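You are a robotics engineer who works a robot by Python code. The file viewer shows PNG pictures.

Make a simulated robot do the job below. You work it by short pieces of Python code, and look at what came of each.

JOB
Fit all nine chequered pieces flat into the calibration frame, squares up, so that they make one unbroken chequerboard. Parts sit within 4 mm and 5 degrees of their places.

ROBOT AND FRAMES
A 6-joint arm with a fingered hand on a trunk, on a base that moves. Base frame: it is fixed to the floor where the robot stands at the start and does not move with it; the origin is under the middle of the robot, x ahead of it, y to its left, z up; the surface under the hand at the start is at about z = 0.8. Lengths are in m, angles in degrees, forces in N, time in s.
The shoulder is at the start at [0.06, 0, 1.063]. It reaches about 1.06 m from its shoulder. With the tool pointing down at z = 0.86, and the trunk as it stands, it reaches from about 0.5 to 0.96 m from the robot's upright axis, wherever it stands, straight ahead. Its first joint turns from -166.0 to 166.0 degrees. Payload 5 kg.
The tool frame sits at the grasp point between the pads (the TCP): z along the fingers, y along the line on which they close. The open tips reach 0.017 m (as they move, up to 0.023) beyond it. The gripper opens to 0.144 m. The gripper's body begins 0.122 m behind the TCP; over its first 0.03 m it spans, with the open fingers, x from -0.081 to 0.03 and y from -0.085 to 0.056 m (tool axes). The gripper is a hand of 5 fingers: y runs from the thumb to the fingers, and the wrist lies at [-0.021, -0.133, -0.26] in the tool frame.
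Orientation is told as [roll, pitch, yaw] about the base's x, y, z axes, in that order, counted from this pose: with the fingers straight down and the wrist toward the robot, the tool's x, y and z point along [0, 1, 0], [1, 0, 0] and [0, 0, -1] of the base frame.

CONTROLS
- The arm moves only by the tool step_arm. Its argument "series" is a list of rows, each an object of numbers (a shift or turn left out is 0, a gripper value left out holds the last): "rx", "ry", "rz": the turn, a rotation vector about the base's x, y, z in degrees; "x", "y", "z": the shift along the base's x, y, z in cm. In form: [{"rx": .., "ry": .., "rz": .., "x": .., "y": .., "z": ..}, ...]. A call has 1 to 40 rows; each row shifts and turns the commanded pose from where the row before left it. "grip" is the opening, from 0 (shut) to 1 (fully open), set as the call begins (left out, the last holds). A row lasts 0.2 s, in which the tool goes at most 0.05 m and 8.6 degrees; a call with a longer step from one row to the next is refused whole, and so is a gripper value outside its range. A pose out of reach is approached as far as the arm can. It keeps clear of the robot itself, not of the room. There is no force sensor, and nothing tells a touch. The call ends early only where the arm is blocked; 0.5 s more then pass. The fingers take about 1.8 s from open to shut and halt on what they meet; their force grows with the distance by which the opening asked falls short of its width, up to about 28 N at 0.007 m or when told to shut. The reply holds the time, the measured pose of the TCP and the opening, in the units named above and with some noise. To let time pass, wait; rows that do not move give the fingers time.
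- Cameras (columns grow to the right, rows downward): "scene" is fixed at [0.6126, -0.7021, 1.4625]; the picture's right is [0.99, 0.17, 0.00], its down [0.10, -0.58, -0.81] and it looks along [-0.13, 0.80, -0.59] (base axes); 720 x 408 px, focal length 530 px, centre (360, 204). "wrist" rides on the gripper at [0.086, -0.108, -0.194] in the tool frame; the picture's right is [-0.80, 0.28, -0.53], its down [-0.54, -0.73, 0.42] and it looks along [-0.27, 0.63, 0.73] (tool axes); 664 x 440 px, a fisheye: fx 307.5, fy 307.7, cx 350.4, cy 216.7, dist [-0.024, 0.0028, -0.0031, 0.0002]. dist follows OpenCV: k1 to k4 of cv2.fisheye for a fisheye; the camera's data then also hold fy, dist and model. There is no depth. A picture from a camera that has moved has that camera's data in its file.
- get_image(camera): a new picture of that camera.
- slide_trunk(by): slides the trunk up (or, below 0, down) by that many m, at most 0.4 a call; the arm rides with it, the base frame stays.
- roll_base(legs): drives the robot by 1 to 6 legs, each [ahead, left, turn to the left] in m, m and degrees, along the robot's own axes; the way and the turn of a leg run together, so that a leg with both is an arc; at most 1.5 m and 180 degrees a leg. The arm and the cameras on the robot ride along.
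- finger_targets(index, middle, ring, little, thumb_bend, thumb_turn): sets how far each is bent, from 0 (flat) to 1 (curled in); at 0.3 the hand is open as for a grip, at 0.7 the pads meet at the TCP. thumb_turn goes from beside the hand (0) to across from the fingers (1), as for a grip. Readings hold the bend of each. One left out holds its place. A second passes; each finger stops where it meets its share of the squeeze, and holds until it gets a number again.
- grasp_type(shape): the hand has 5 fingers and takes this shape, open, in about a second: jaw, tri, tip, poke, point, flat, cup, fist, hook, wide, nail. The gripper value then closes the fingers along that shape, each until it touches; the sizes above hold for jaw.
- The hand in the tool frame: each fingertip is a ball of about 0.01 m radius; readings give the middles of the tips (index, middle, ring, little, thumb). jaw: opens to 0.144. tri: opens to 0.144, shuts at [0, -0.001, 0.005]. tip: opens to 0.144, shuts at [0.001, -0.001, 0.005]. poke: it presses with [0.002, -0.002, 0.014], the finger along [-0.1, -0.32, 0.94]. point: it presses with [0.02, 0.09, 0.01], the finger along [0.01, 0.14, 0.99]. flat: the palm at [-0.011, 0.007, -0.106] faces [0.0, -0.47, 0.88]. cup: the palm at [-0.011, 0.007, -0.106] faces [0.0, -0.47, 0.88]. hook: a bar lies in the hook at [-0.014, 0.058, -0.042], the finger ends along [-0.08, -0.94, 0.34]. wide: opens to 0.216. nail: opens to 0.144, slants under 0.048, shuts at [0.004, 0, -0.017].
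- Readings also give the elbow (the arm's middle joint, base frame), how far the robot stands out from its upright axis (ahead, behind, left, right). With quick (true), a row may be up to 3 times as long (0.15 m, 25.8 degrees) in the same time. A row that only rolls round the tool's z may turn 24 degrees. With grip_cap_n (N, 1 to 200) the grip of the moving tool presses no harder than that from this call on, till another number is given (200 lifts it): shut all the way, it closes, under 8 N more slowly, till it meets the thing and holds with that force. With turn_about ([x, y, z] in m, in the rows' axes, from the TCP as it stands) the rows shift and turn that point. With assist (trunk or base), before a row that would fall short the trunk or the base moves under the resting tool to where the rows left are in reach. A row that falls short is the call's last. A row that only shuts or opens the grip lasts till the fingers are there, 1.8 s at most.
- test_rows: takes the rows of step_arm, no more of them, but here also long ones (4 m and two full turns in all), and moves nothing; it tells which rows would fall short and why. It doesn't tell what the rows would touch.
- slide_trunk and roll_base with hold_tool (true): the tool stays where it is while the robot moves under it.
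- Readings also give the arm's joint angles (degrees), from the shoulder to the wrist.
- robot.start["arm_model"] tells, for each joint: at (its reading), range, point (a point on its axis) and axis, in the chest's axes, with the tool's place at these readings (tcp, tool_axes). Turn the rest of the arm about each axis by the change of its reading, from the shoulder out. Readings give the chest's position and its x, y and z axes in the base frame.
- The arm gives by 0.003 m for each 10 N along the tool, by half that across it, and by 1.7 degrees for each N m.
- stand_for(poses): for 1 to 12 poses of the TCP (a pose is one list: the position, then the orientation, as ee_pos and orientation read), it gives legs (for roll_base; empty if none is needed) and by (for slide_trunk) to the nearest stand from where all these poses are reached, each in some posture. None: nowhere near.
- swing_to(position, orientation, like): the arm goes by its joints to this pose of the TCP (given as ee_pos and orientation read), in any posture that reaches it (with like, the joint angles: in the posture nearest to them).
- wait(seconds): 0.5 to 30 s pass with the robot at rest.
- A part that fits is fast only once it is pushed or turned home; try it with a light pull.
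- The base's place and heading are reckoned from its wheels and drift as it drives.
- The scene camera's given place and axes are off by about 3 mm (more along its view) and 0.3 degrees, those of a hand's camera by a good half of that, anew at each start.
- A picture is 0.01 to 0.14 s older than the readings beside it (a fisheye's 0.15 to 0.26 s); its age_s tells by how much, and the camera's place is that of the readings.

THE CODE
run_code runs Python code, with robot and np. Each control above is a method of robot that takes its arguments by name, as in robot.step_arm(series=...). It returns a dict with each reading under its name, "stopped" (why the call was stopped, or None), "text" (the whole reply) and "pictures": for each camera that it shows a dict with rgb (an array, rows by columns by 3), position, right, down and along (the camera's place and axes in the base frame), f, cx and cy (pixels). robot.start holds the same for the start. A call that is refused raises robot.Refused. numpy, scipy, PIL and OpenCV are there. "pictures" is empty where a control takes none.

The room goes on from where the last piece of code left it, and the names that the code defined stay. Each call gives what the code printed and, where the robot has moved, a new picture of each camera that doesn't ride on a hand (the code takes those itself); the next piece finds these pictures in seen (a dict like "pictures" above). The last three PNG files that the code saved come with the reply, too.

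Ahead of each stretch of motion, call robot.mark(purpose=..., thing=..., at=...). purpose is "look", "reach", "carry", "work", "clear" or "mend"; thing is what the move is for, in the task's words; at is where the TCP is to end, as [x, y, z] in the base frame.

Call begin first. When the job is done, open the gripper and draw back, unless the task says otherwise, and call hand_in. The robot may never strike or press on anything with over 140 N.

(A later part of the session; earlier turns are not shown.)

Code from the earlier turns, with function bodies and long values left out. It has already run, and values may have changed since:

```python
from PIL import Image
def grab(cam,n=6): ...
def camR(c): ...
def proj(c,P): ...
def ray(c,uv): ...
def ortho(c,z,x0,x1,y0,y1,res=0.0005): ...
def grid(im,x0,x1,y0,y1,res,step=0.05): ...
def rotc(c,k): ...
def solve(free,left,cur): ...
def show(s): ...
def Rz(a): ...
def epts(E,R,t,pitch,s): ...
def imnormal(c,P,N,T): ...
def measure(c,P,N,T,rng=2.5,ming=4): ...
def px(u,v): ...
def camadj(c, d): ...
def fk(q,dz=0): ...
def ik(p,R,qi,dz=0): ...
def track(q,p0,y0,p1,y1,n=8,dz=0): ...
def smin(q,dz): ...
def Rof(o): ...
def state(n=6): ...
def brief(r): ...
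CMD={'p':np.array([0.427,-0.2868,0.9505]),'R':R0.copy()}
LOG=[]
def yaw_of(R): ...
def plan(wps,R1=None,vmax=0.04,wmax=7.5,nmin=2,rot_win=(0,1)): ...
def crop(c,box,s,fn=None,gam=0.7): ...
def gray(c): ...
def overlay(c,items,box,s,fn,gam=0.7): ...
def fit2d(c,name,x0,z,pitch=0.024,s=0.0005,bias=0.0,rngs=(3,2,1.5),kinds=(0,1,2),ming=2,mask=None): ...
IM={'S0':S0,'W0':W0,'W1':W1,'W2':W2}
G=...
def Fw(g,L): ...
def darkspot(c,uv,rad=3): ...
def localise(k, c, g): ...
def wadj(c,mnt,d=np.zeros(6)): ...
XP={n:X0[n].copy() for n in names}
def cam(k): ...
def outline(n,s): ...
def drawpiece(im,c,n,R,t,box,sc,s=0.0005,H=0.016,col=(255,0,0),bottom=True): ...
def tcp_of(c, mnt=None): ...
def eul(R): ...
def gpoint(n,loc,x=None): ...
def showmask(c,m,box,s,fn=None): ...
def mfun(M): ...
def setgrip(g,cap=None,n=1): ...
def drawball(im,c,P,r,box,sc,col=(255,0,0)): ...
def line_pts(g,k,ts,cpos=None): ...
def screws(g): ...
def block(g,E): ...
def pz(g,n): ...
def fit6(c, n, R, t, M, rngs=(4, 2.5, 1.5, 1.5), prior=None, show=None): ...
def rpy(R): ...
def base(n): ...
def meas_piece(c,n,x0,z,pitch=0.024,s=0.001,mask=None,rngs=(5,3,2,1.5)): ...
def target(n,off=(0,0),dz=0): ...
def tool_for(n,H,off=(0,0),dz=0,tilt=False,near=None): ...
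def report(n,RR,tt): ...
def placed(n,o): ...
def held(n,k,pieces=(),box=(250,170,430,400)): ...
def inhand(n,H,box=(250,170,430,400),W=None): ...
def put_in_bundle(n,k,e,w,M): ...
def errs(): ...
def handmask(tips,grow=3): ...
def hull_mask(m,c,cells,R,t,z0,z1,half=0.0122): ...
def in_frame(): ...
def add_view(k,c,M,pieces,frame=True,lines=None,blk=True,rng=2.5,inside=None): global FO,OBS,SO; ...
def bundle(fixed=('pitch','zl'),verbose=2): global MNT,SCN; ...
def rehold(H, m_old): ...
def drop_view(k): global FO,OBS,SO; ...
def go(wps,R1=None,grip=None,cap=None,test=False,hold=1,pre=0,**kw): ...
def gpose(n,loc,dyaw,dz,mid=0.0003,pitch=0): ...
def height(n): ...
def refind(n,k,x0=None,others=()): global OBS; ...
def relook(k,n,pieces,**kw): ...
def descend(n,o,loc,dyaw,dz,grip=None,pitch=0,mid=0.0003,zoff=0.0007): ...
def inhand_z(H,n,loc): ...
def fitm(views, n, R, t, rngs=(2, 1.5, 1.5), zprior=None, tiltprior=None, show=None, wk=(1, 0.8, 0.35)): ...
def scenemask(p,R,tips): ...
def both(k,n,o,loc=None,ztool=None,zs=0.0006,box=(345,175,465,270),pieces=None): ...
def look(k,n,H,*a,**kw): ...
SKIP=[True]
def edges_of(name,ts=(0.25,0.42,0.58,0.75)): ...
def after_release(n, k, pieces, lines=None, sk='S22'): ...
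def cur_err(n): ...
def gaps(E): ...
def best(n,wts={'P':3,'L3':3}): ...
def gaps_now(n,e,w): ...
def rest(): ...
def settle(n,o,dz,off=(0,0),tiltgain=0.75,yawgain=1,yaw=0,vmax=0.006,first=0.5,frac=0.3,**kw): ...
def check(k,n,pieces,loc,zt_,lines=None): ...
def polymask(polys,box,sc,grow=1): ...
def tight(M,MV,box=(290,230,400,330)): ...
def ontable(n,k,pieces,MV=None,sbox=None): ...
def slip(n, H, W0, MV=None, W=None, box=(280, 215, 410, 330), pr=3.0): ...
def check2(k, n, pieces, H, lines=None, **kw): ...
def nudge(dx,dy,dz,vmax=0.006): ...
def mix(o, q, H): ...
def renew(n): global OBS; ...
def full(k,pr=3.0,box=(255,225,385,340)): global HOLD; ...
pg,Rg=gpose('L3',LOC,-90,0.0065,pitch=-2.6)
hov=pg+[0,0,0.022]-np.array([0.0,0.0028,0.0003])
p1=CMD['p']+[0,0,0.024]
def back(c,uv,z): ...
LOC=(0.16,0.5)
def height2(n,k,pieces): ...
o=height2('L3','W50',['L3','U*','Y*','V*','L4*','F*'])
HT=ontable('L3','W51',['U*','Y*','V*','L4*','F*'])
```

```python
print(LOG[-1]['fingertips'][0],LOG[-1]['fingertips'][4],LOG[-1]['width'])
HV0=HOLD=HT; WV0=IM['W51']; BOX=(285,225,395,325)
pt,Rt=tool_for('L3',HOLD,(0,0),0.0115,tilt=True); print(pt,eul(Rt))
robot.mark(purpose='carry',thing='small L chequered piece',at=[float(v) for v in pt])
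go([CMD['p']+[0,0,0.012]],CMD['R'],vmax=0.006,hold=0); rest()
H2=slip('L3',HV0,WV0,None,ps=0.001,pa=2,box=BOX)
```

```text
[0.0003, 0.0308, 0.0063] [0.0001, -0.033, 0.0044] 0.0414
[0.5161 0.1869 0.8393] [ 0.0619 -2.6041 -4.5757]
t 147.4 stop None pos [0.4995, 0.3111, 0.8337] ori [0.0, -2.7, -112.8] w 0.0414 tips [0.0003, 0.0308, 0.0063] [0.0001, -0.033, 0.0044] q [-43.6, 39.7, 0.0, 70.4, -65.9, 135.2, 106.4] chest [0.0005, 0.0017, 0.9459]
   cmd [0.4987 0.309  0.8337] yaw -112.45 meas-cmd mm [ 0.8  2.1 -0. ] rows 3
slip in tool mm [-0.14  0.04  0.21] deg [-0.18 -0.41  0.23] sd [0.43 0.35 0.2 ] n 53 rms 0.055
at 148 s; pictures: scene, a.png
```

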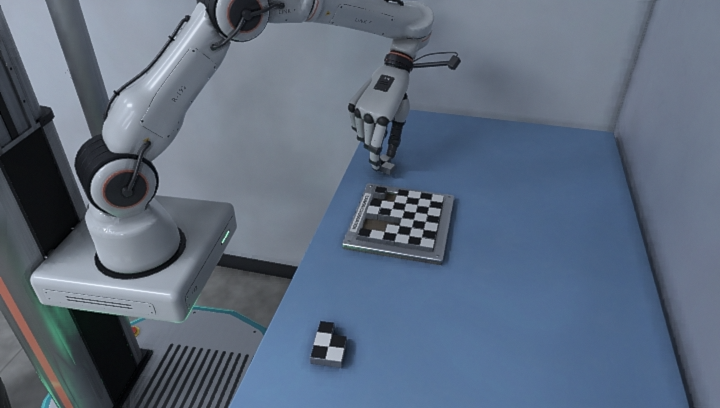

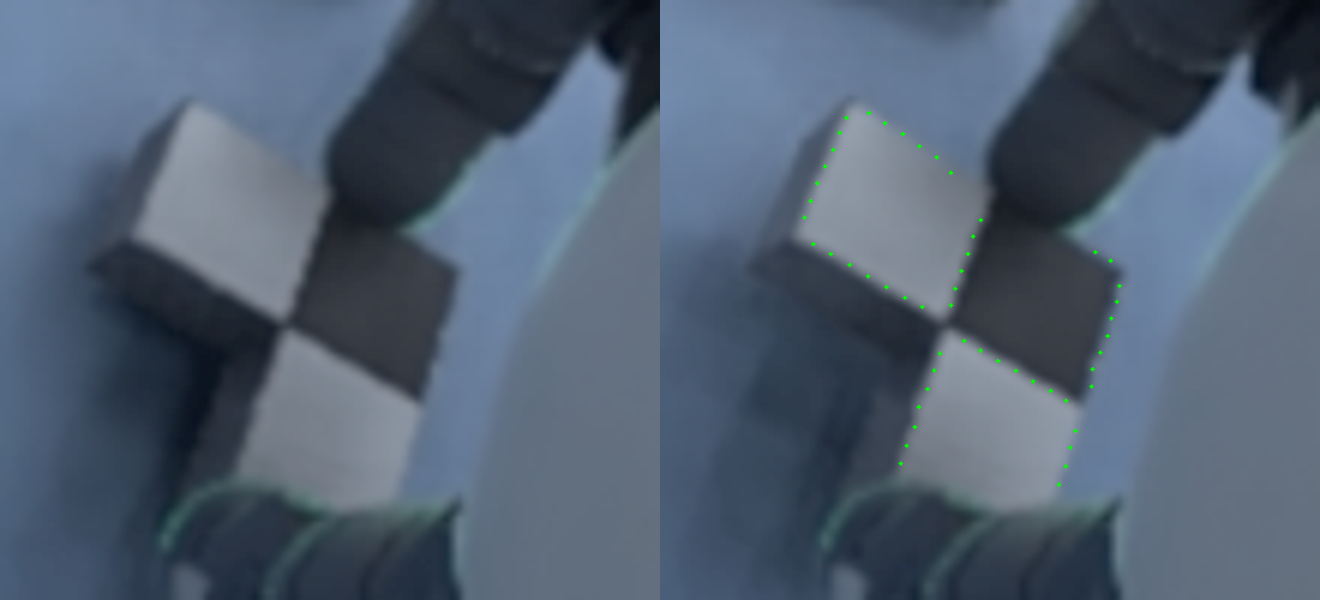

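```python
HOLD=H2
ph,Rh=tool_for('L3',HOLD,(0,0.0001),0.0205,tilt=True); print(ph,eul(Rh))
ph=ph-np.array([0.0008,0.0010,0.0003])
wps=[CMD['p']+[0,-0.004,0.026],np.r_[(CMD['p']*0.35+ph*0.65)[:2],0.866],ph+[0,0.002,0.01],ph]
dy=yaw_of(Rh)-yaw_of(CMD['R']); print(dy)
go(wps,(Rh,dy),test=True,rot_win=(0.05,0.9))
go(wps,(Rh,dy),rot_win=(0.05,0.9),hold=0); rest()
PCS=['U*','Y*','N*','T*','F*','V*','L4*']
m=full('W52',box=BOX)
```

```text
[0.5161 0.1871 0.8485] [ 0.462  -2.4218 -4.3407]
108.11338605378846
20 every row is in reach
t 152.3 stop None pos [0.5165, 0.1898, 0.847] ori [0.6, -2.3, -4.4] w 0.0432 tips [0.0003, 0.0308, 0.0063] [-0.0016, -0.0331, 0.0046] q [-29.5, -7.1, 0.0, 131.5, -54.6, 33.6, 61.4] chest [0.001, 0.0011, 0.9458]
   cmd [0.5153 0.1861 0.8482] yaw -4.34 meas-cmd mm [ 1.2  3.7 -1.2] rows 20
slip in tool mm [-0.21 -0.2  -0.28] deg [ 0.4   0.07 -0.9 ] sd [0.51 0.41 0.25] n 50 rms 0.095
W52 U* d mm [-0.1   0.06 -0.19] 23 0.2
W52 Y* d mm [1.09 0.04 0.87] 18 0.15
W52 N* d mm [ 0.63 -1.28 -1.14] 8 0.09
W52 T* d mm [0. 0. 0.] 0 0
W52 F* d mm [0. 0. 0.] 0 0
W52 V* d mm [0. 0. 0.] 1 0.0
W52 L4* d mm [0. 0. 0.] 0 0
tool [0.5158 0.1889 0.8477] [ 0.5041 -2.4008 -4.5584] minus cmd [ 0.5  2.8 -0.5] [ 0.04  0.02 -0.22] DI [ 0.4  0.2 -0.8] [ 0.02 -0.02 -0.03]
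L3 error in frame axes mm [-0.78  1.91 20.19] deg [0.48 0.6  0.93]
gaps mm {'U': 1.72, 'wall': -0.93, '#': -0.64, 'L4': 2.75}
L3 error in frame axes mm [-1.4   2.25 21.13] deg [0.66 0.82 0.94]
  both: {'n': [53, 37], 'rms': 0.12, 'sd_mm': array([0.12, 0.09, 0.17]), 'sd_deg': array([0.57, 0.57, 0.32])} top under TCP 6.35
mix: L3 error in frame axes mm [-1.09  2.08 20.66] deg [0.57 0.71 0.94]
gaps mm {'U': 2.03, 'wall': -1.1, '#': -0.81, 'L4': 2.92}
at 153 s; pictures: scene, a.png, b.png, c.png
```

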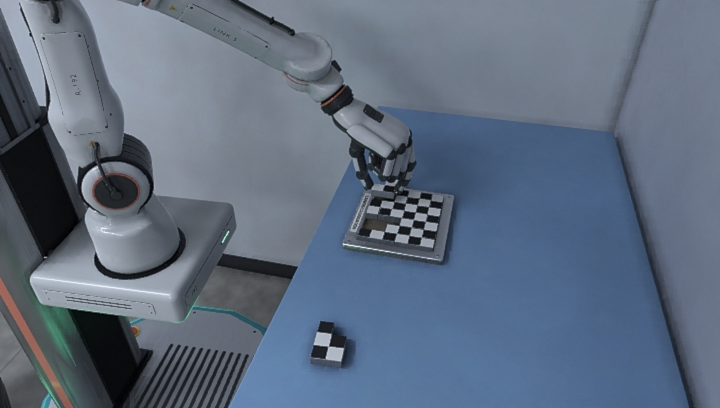

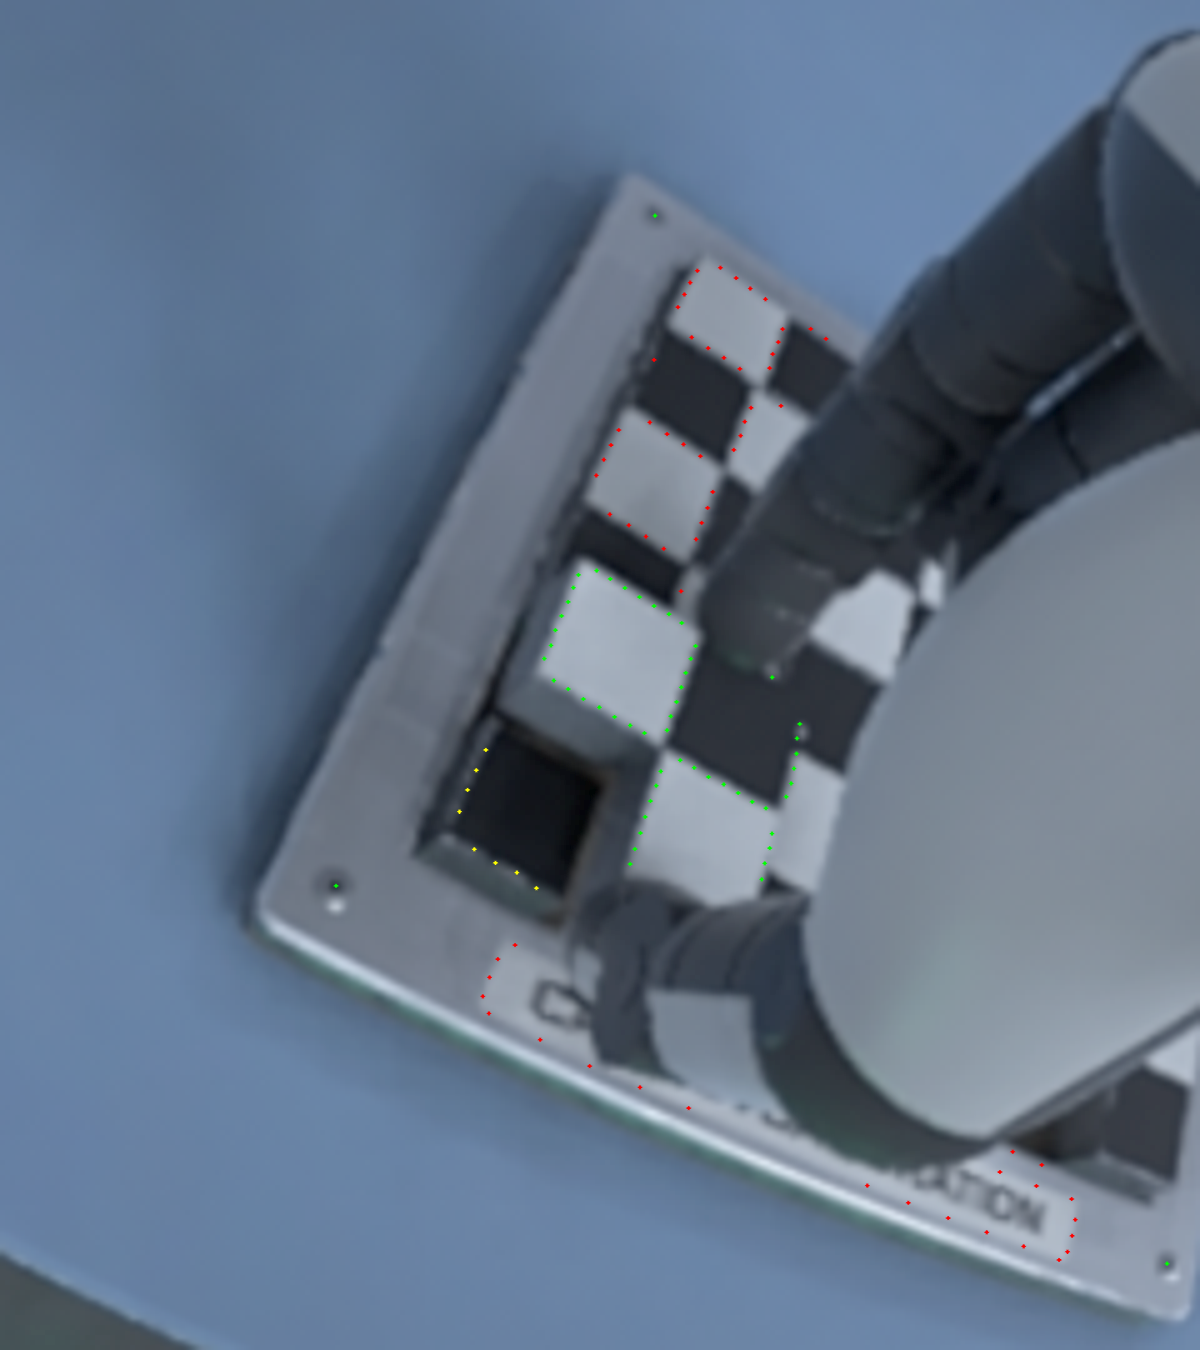

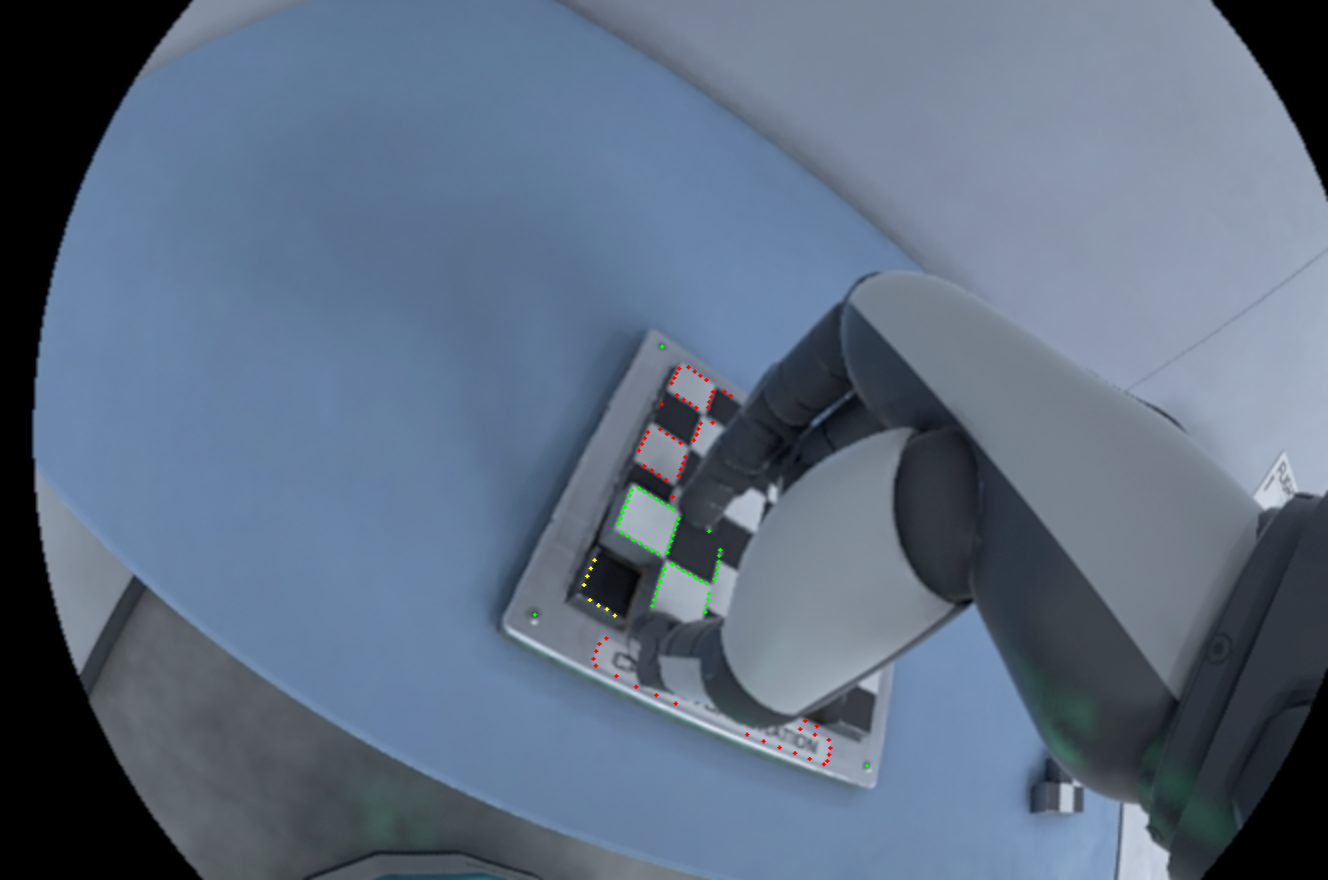

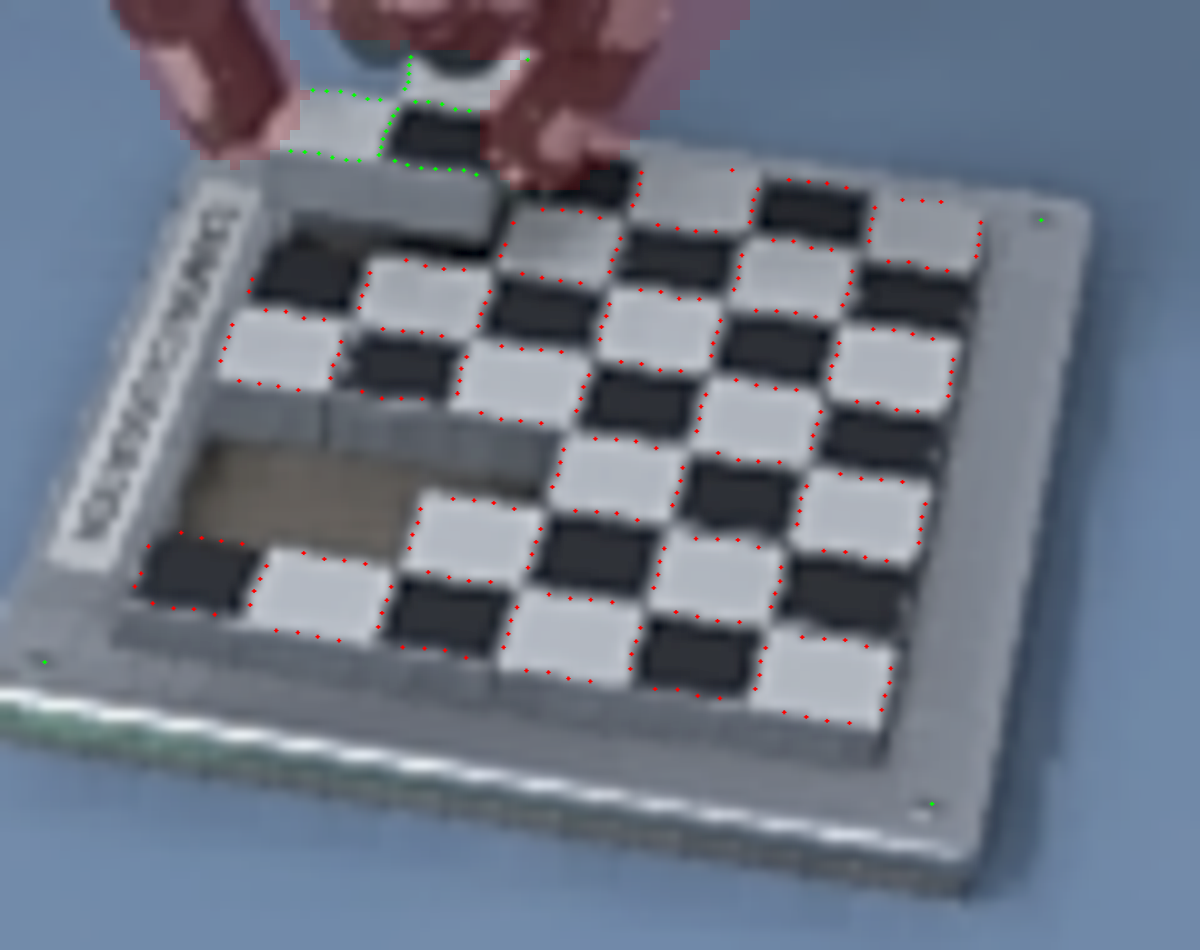

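```python
PCS=['U*','Y*']
settle('L3',m,0.0172,off=(0.0002,0.0),tiltgain=0.5,yaw=0.0)
m=full('W53',box=BOX)
```

```text
move mm [ 1.04 -2.07 -3.47] turn [-0.28 -0.36 -0.94]
t 153.4 stop None pos [0.5158, 0.1863, 0.8456] ori [0.3, -3.0, -5.2] w 0.0429 tips [0.0003, 0.0308, 0.0063] [-0.0016, -0.0331, 0.0046] q [-29.9, -6.8, 0.0, 131.9, -57.3, 33.9, 64.6] chest [0.001, 0.001, 0.9458]
   cmd [0.5163 0.184  0.8447] yaw -5.26 meas-cmd mm [-0.5  2.3  0.9] rows 1
slip in tool mm [-0.19 -0.23 -0.34] deg [ 0.41 -0.03 -0.85] sd [0.51 0.41 0.25] n 50 rms 0.097
W53 U* d mm [-0.14  0.06 -0.2 ] 25 0.21
W53 Y* d mm [0.65 0.09 0.41] 19 0.13
tool [0.5167 0.1872 0.845 ] [ 0.1783 -2.9268 -5.377 ] minus cmd [0.4 3.2 0.3] [ 0.   -0.15 -0.11] DI [ 1.2 -0.8 -1.1] [-0.05 -0.   -0.06]
L3 error in frame axes mm [ 0.4   0.15 17.55] deg [0.05 0.09 0.05]
gaps mm {'U': 0.85, 'wall': 1.13, '#': 1.06, 'L4': 1.17}
L3 error in frame axes mm [-0.09  0.42 18.23] deg [0.48 0.16 0.22]
  both: {'n': [52, 38], 'rms': 0.12, 'sd_mm': array([0.13, 0.1 , 0.18]), 'sd_deg': array([0.59, 0.58, 0.34])} top under TCP 6.58
mix: L3 error in frame axes mm [ 0.15  0.28 17.9 ] deg [0.26 0.12 0.14]
gaps mm {'U': 1.06, 'wall': 0.97, '#': 0.93, 'L4': 1.33}
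at 154 s; pictures: scene, a.png, b.png, c.png
```

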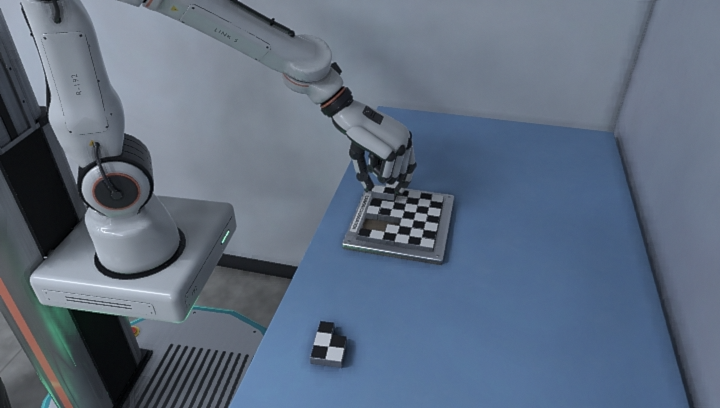

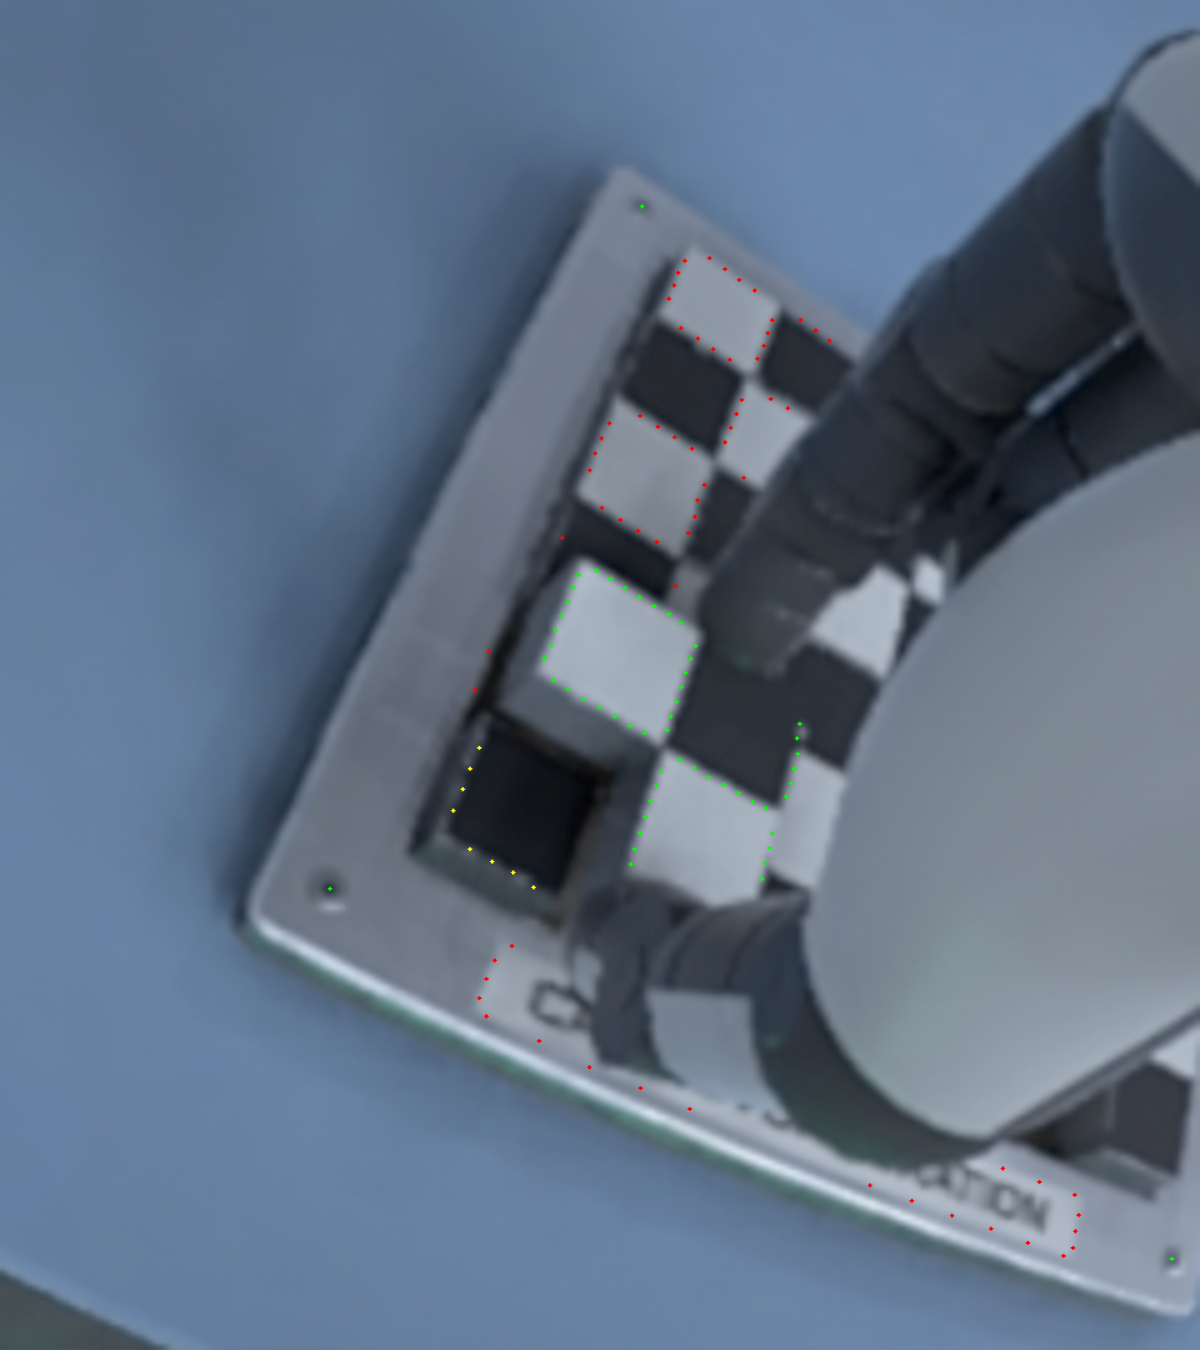

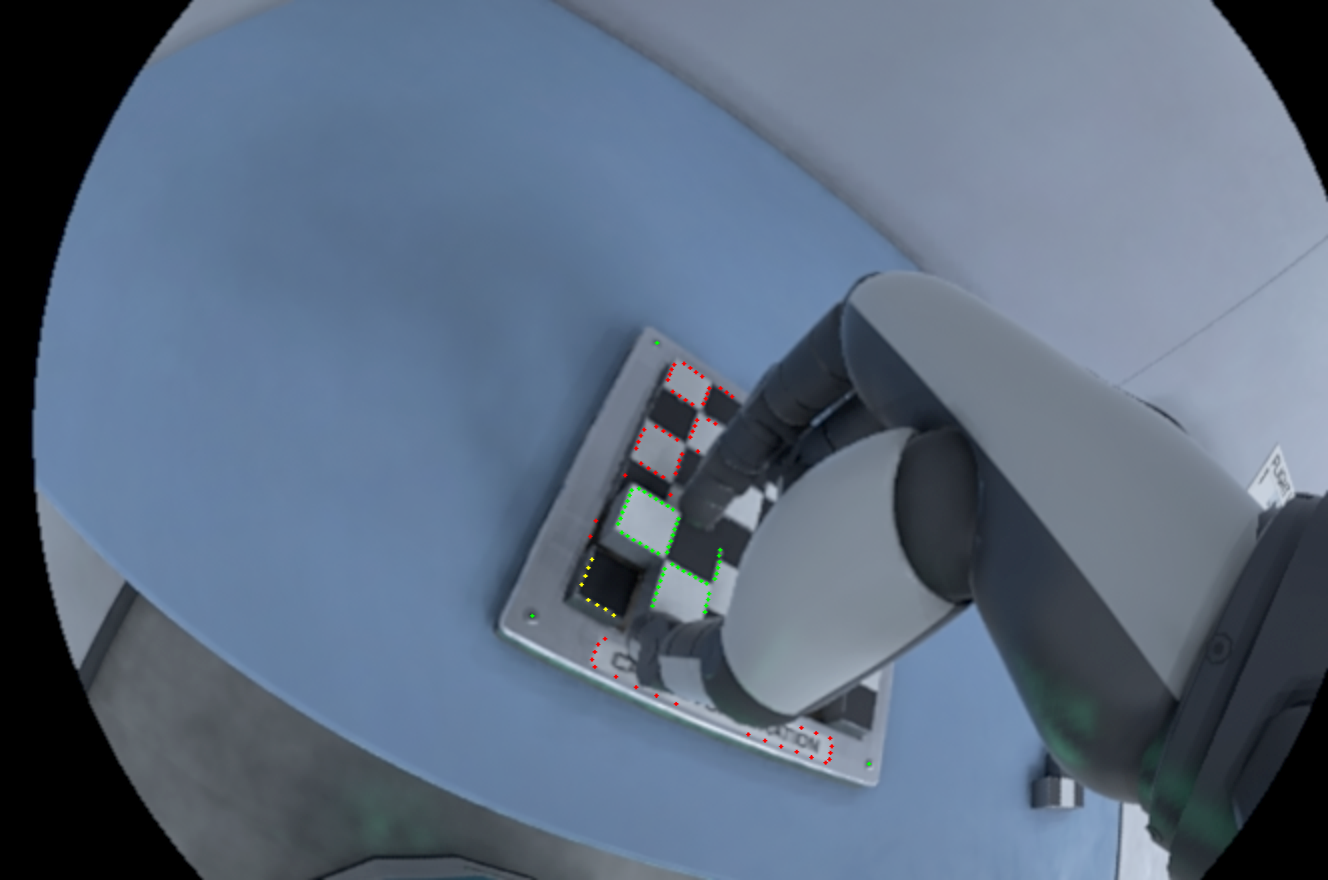

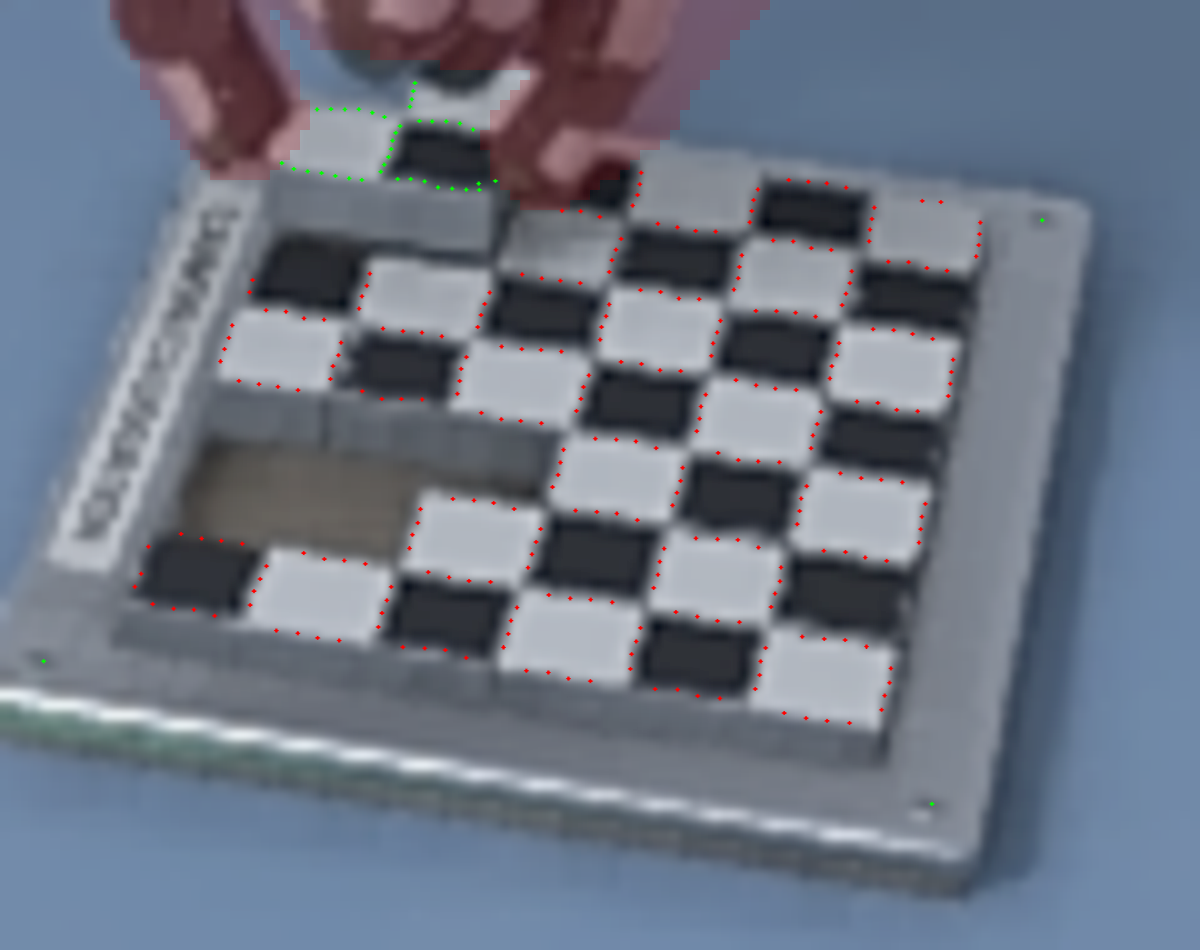

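```python
nudge(0.0,-0.3,-6.0,vmax=0.003)
m=full('W54',box=BOX); print(G['zb'])
```

```text
t 154.7 stop None pos [0.5161, 0.1866, 0.8391] ori [0.2, -3.0, -5.4] w 0.0431 tips [0.0003, 0.0308, 0.0063] [-0.0016, -0.0331, 0.0046] q [-29.9, -6.2, 0.0, 132.4, -58.5, 33.3, 66.3] chest [0.0011, 0.0011, 0.9458]
   cmd [0.5163 0.1837 0.8387] yaw -5.26 meas-cmd mm [-0.2  2.9  0.4] rows 3
slip in tool mm [-0.17 -0.22 -0.42] deg [ 0.75 -0.03 -0.73] sd [0.55 0.4  0.26] n 51 rms 0.112
W54 U* d mm [-0.06  0.05 -0.16] 22 0.2
W54 Y* d mm [1.2  0.05 0.94] 18 0.12
tool [0.5162 0.187  0.8387] [ 0.2206 -3.0151 -5.3561] minus cmd [-0.1  3.3 -0. ] [ 0.04 -0.24 -0.09] DI [ 0.9  0.2 -0.5] [-0.05  0.05 -0.09]
L3 error in frame axes mm [-0.03 -0.03 11.34] deg [ 0.09  0.34 -0.05]
gaps mm {'U': 1.29, 'wall': 1.32, '#': 1.17, 'L4': 0.95}
L3 error in frame axes mm [-0.52  0.25 12.04] deg [ 0.23  0.52 -0.01]
  both: {'n': [53, 36], 'rms': 0.12, 'sd_mm': array([0.12, 0.09, 0.17]), 'sd_deg': array([0.57, 0.58, 0.33])} top under TCP 6.46
mix: L3 error in frame axes mm [-0.28  0.1  11.69] deg [ 0.16  0.43 -0.03]
gaps mm {'U': 1.54, 'wall': 1.19, '#': 0.93, 'L4': 1.1}
0.8201554792365866
at 155 s; pictures: scene, a.png, b.png, c.png
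```

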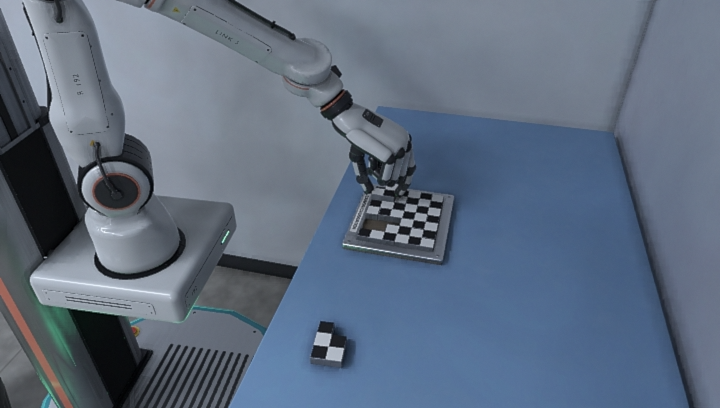

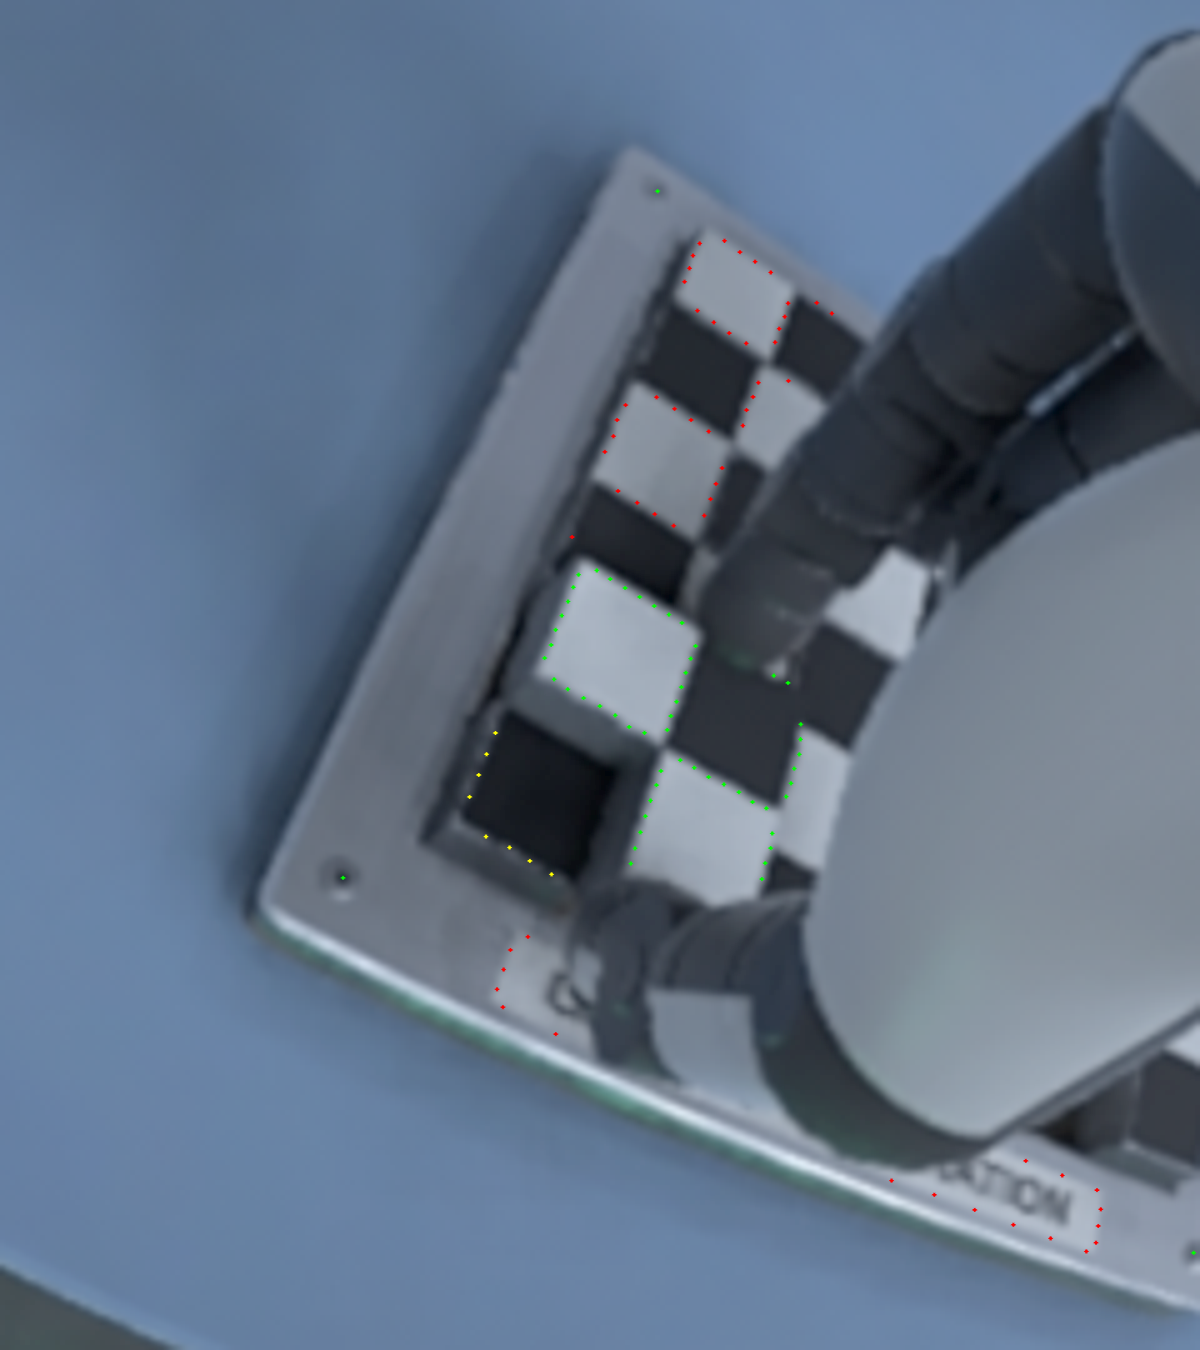

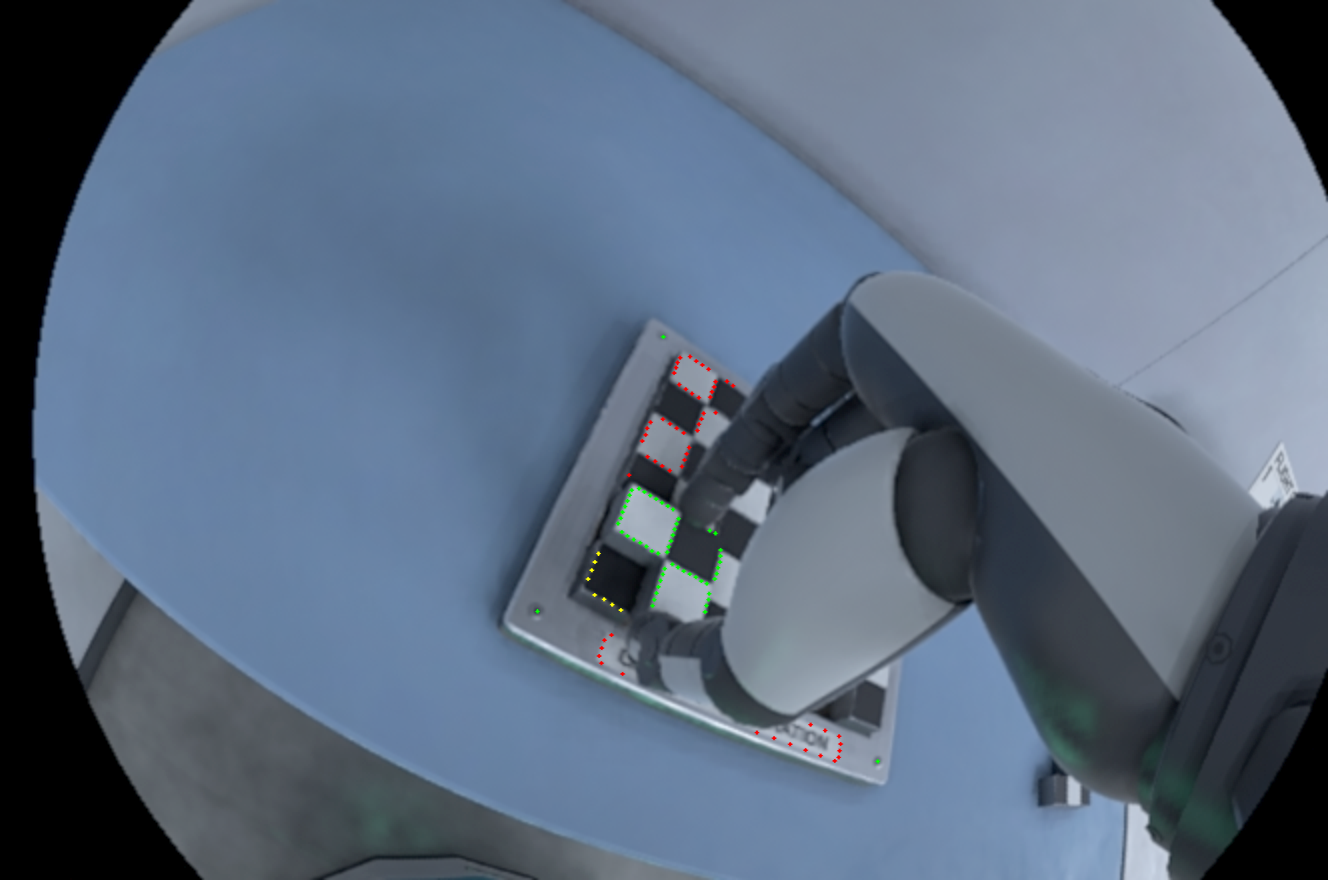

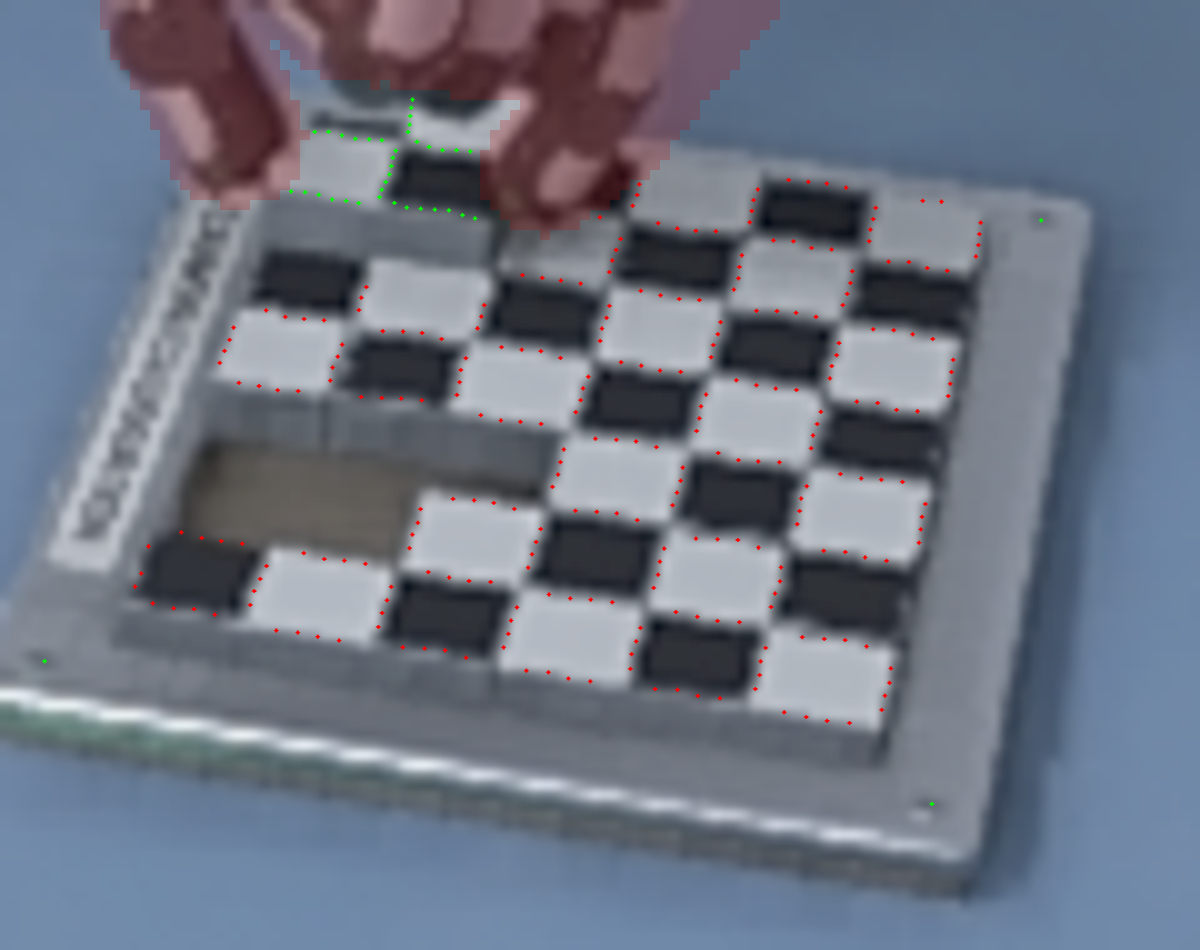

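```python
robot.mark(purpose='clear',thing='small L chequered piece',at=[float(v) for v in CMD['p']+[0,0,0.015]])
setgrip(0.39,n=2); rest(); SKIP[0]=True
o=after_release('L3','W55',['U*','Y*'],lines=None)
```

```text
t 156.8 stop None pos [0.5162, 0.1867, 0.8394] ori [0.2, -2.9, -5.3] w 0.0559 tips [0.0004, 0.0389, 0.0072] [-0.0004, -0.0386, 0.0037] q [-29.9, -6.3, 0.0, 132.3, -58.5, 33.2, 66.3] chest [0.001, 0.0011, 0.9458]
W55 U* d mm [-0.22  0.1  -0.27] 35 0.21
W55 Y* d mm [0.87 0.05 0.67] 18 0.13
tool [0.516  0.1871 0.8391] [ 0.2443 -3.0594 -5.335 ] minus cmd [-0.3  3.4  0.3] [ 0.07 -0.28 -0.07] DI [ 0.5  0.2 -0.3] [-0.03  0.01 -0.07]
L3 error in frame axes mm [ 0.45 -0.09 -0.17] deg [ 0.38 -0.06  0.61]
  both: {'n': [47, 52], 'rms': 0.118, 'sd_mm': array([0.1 , 0.08, 0.14]), 'sd_deg': array([0.52, 0.54, 0.27])} top under TCP 19.35
at 157 s; pictures: scene, a.png, b.png, c.png
```

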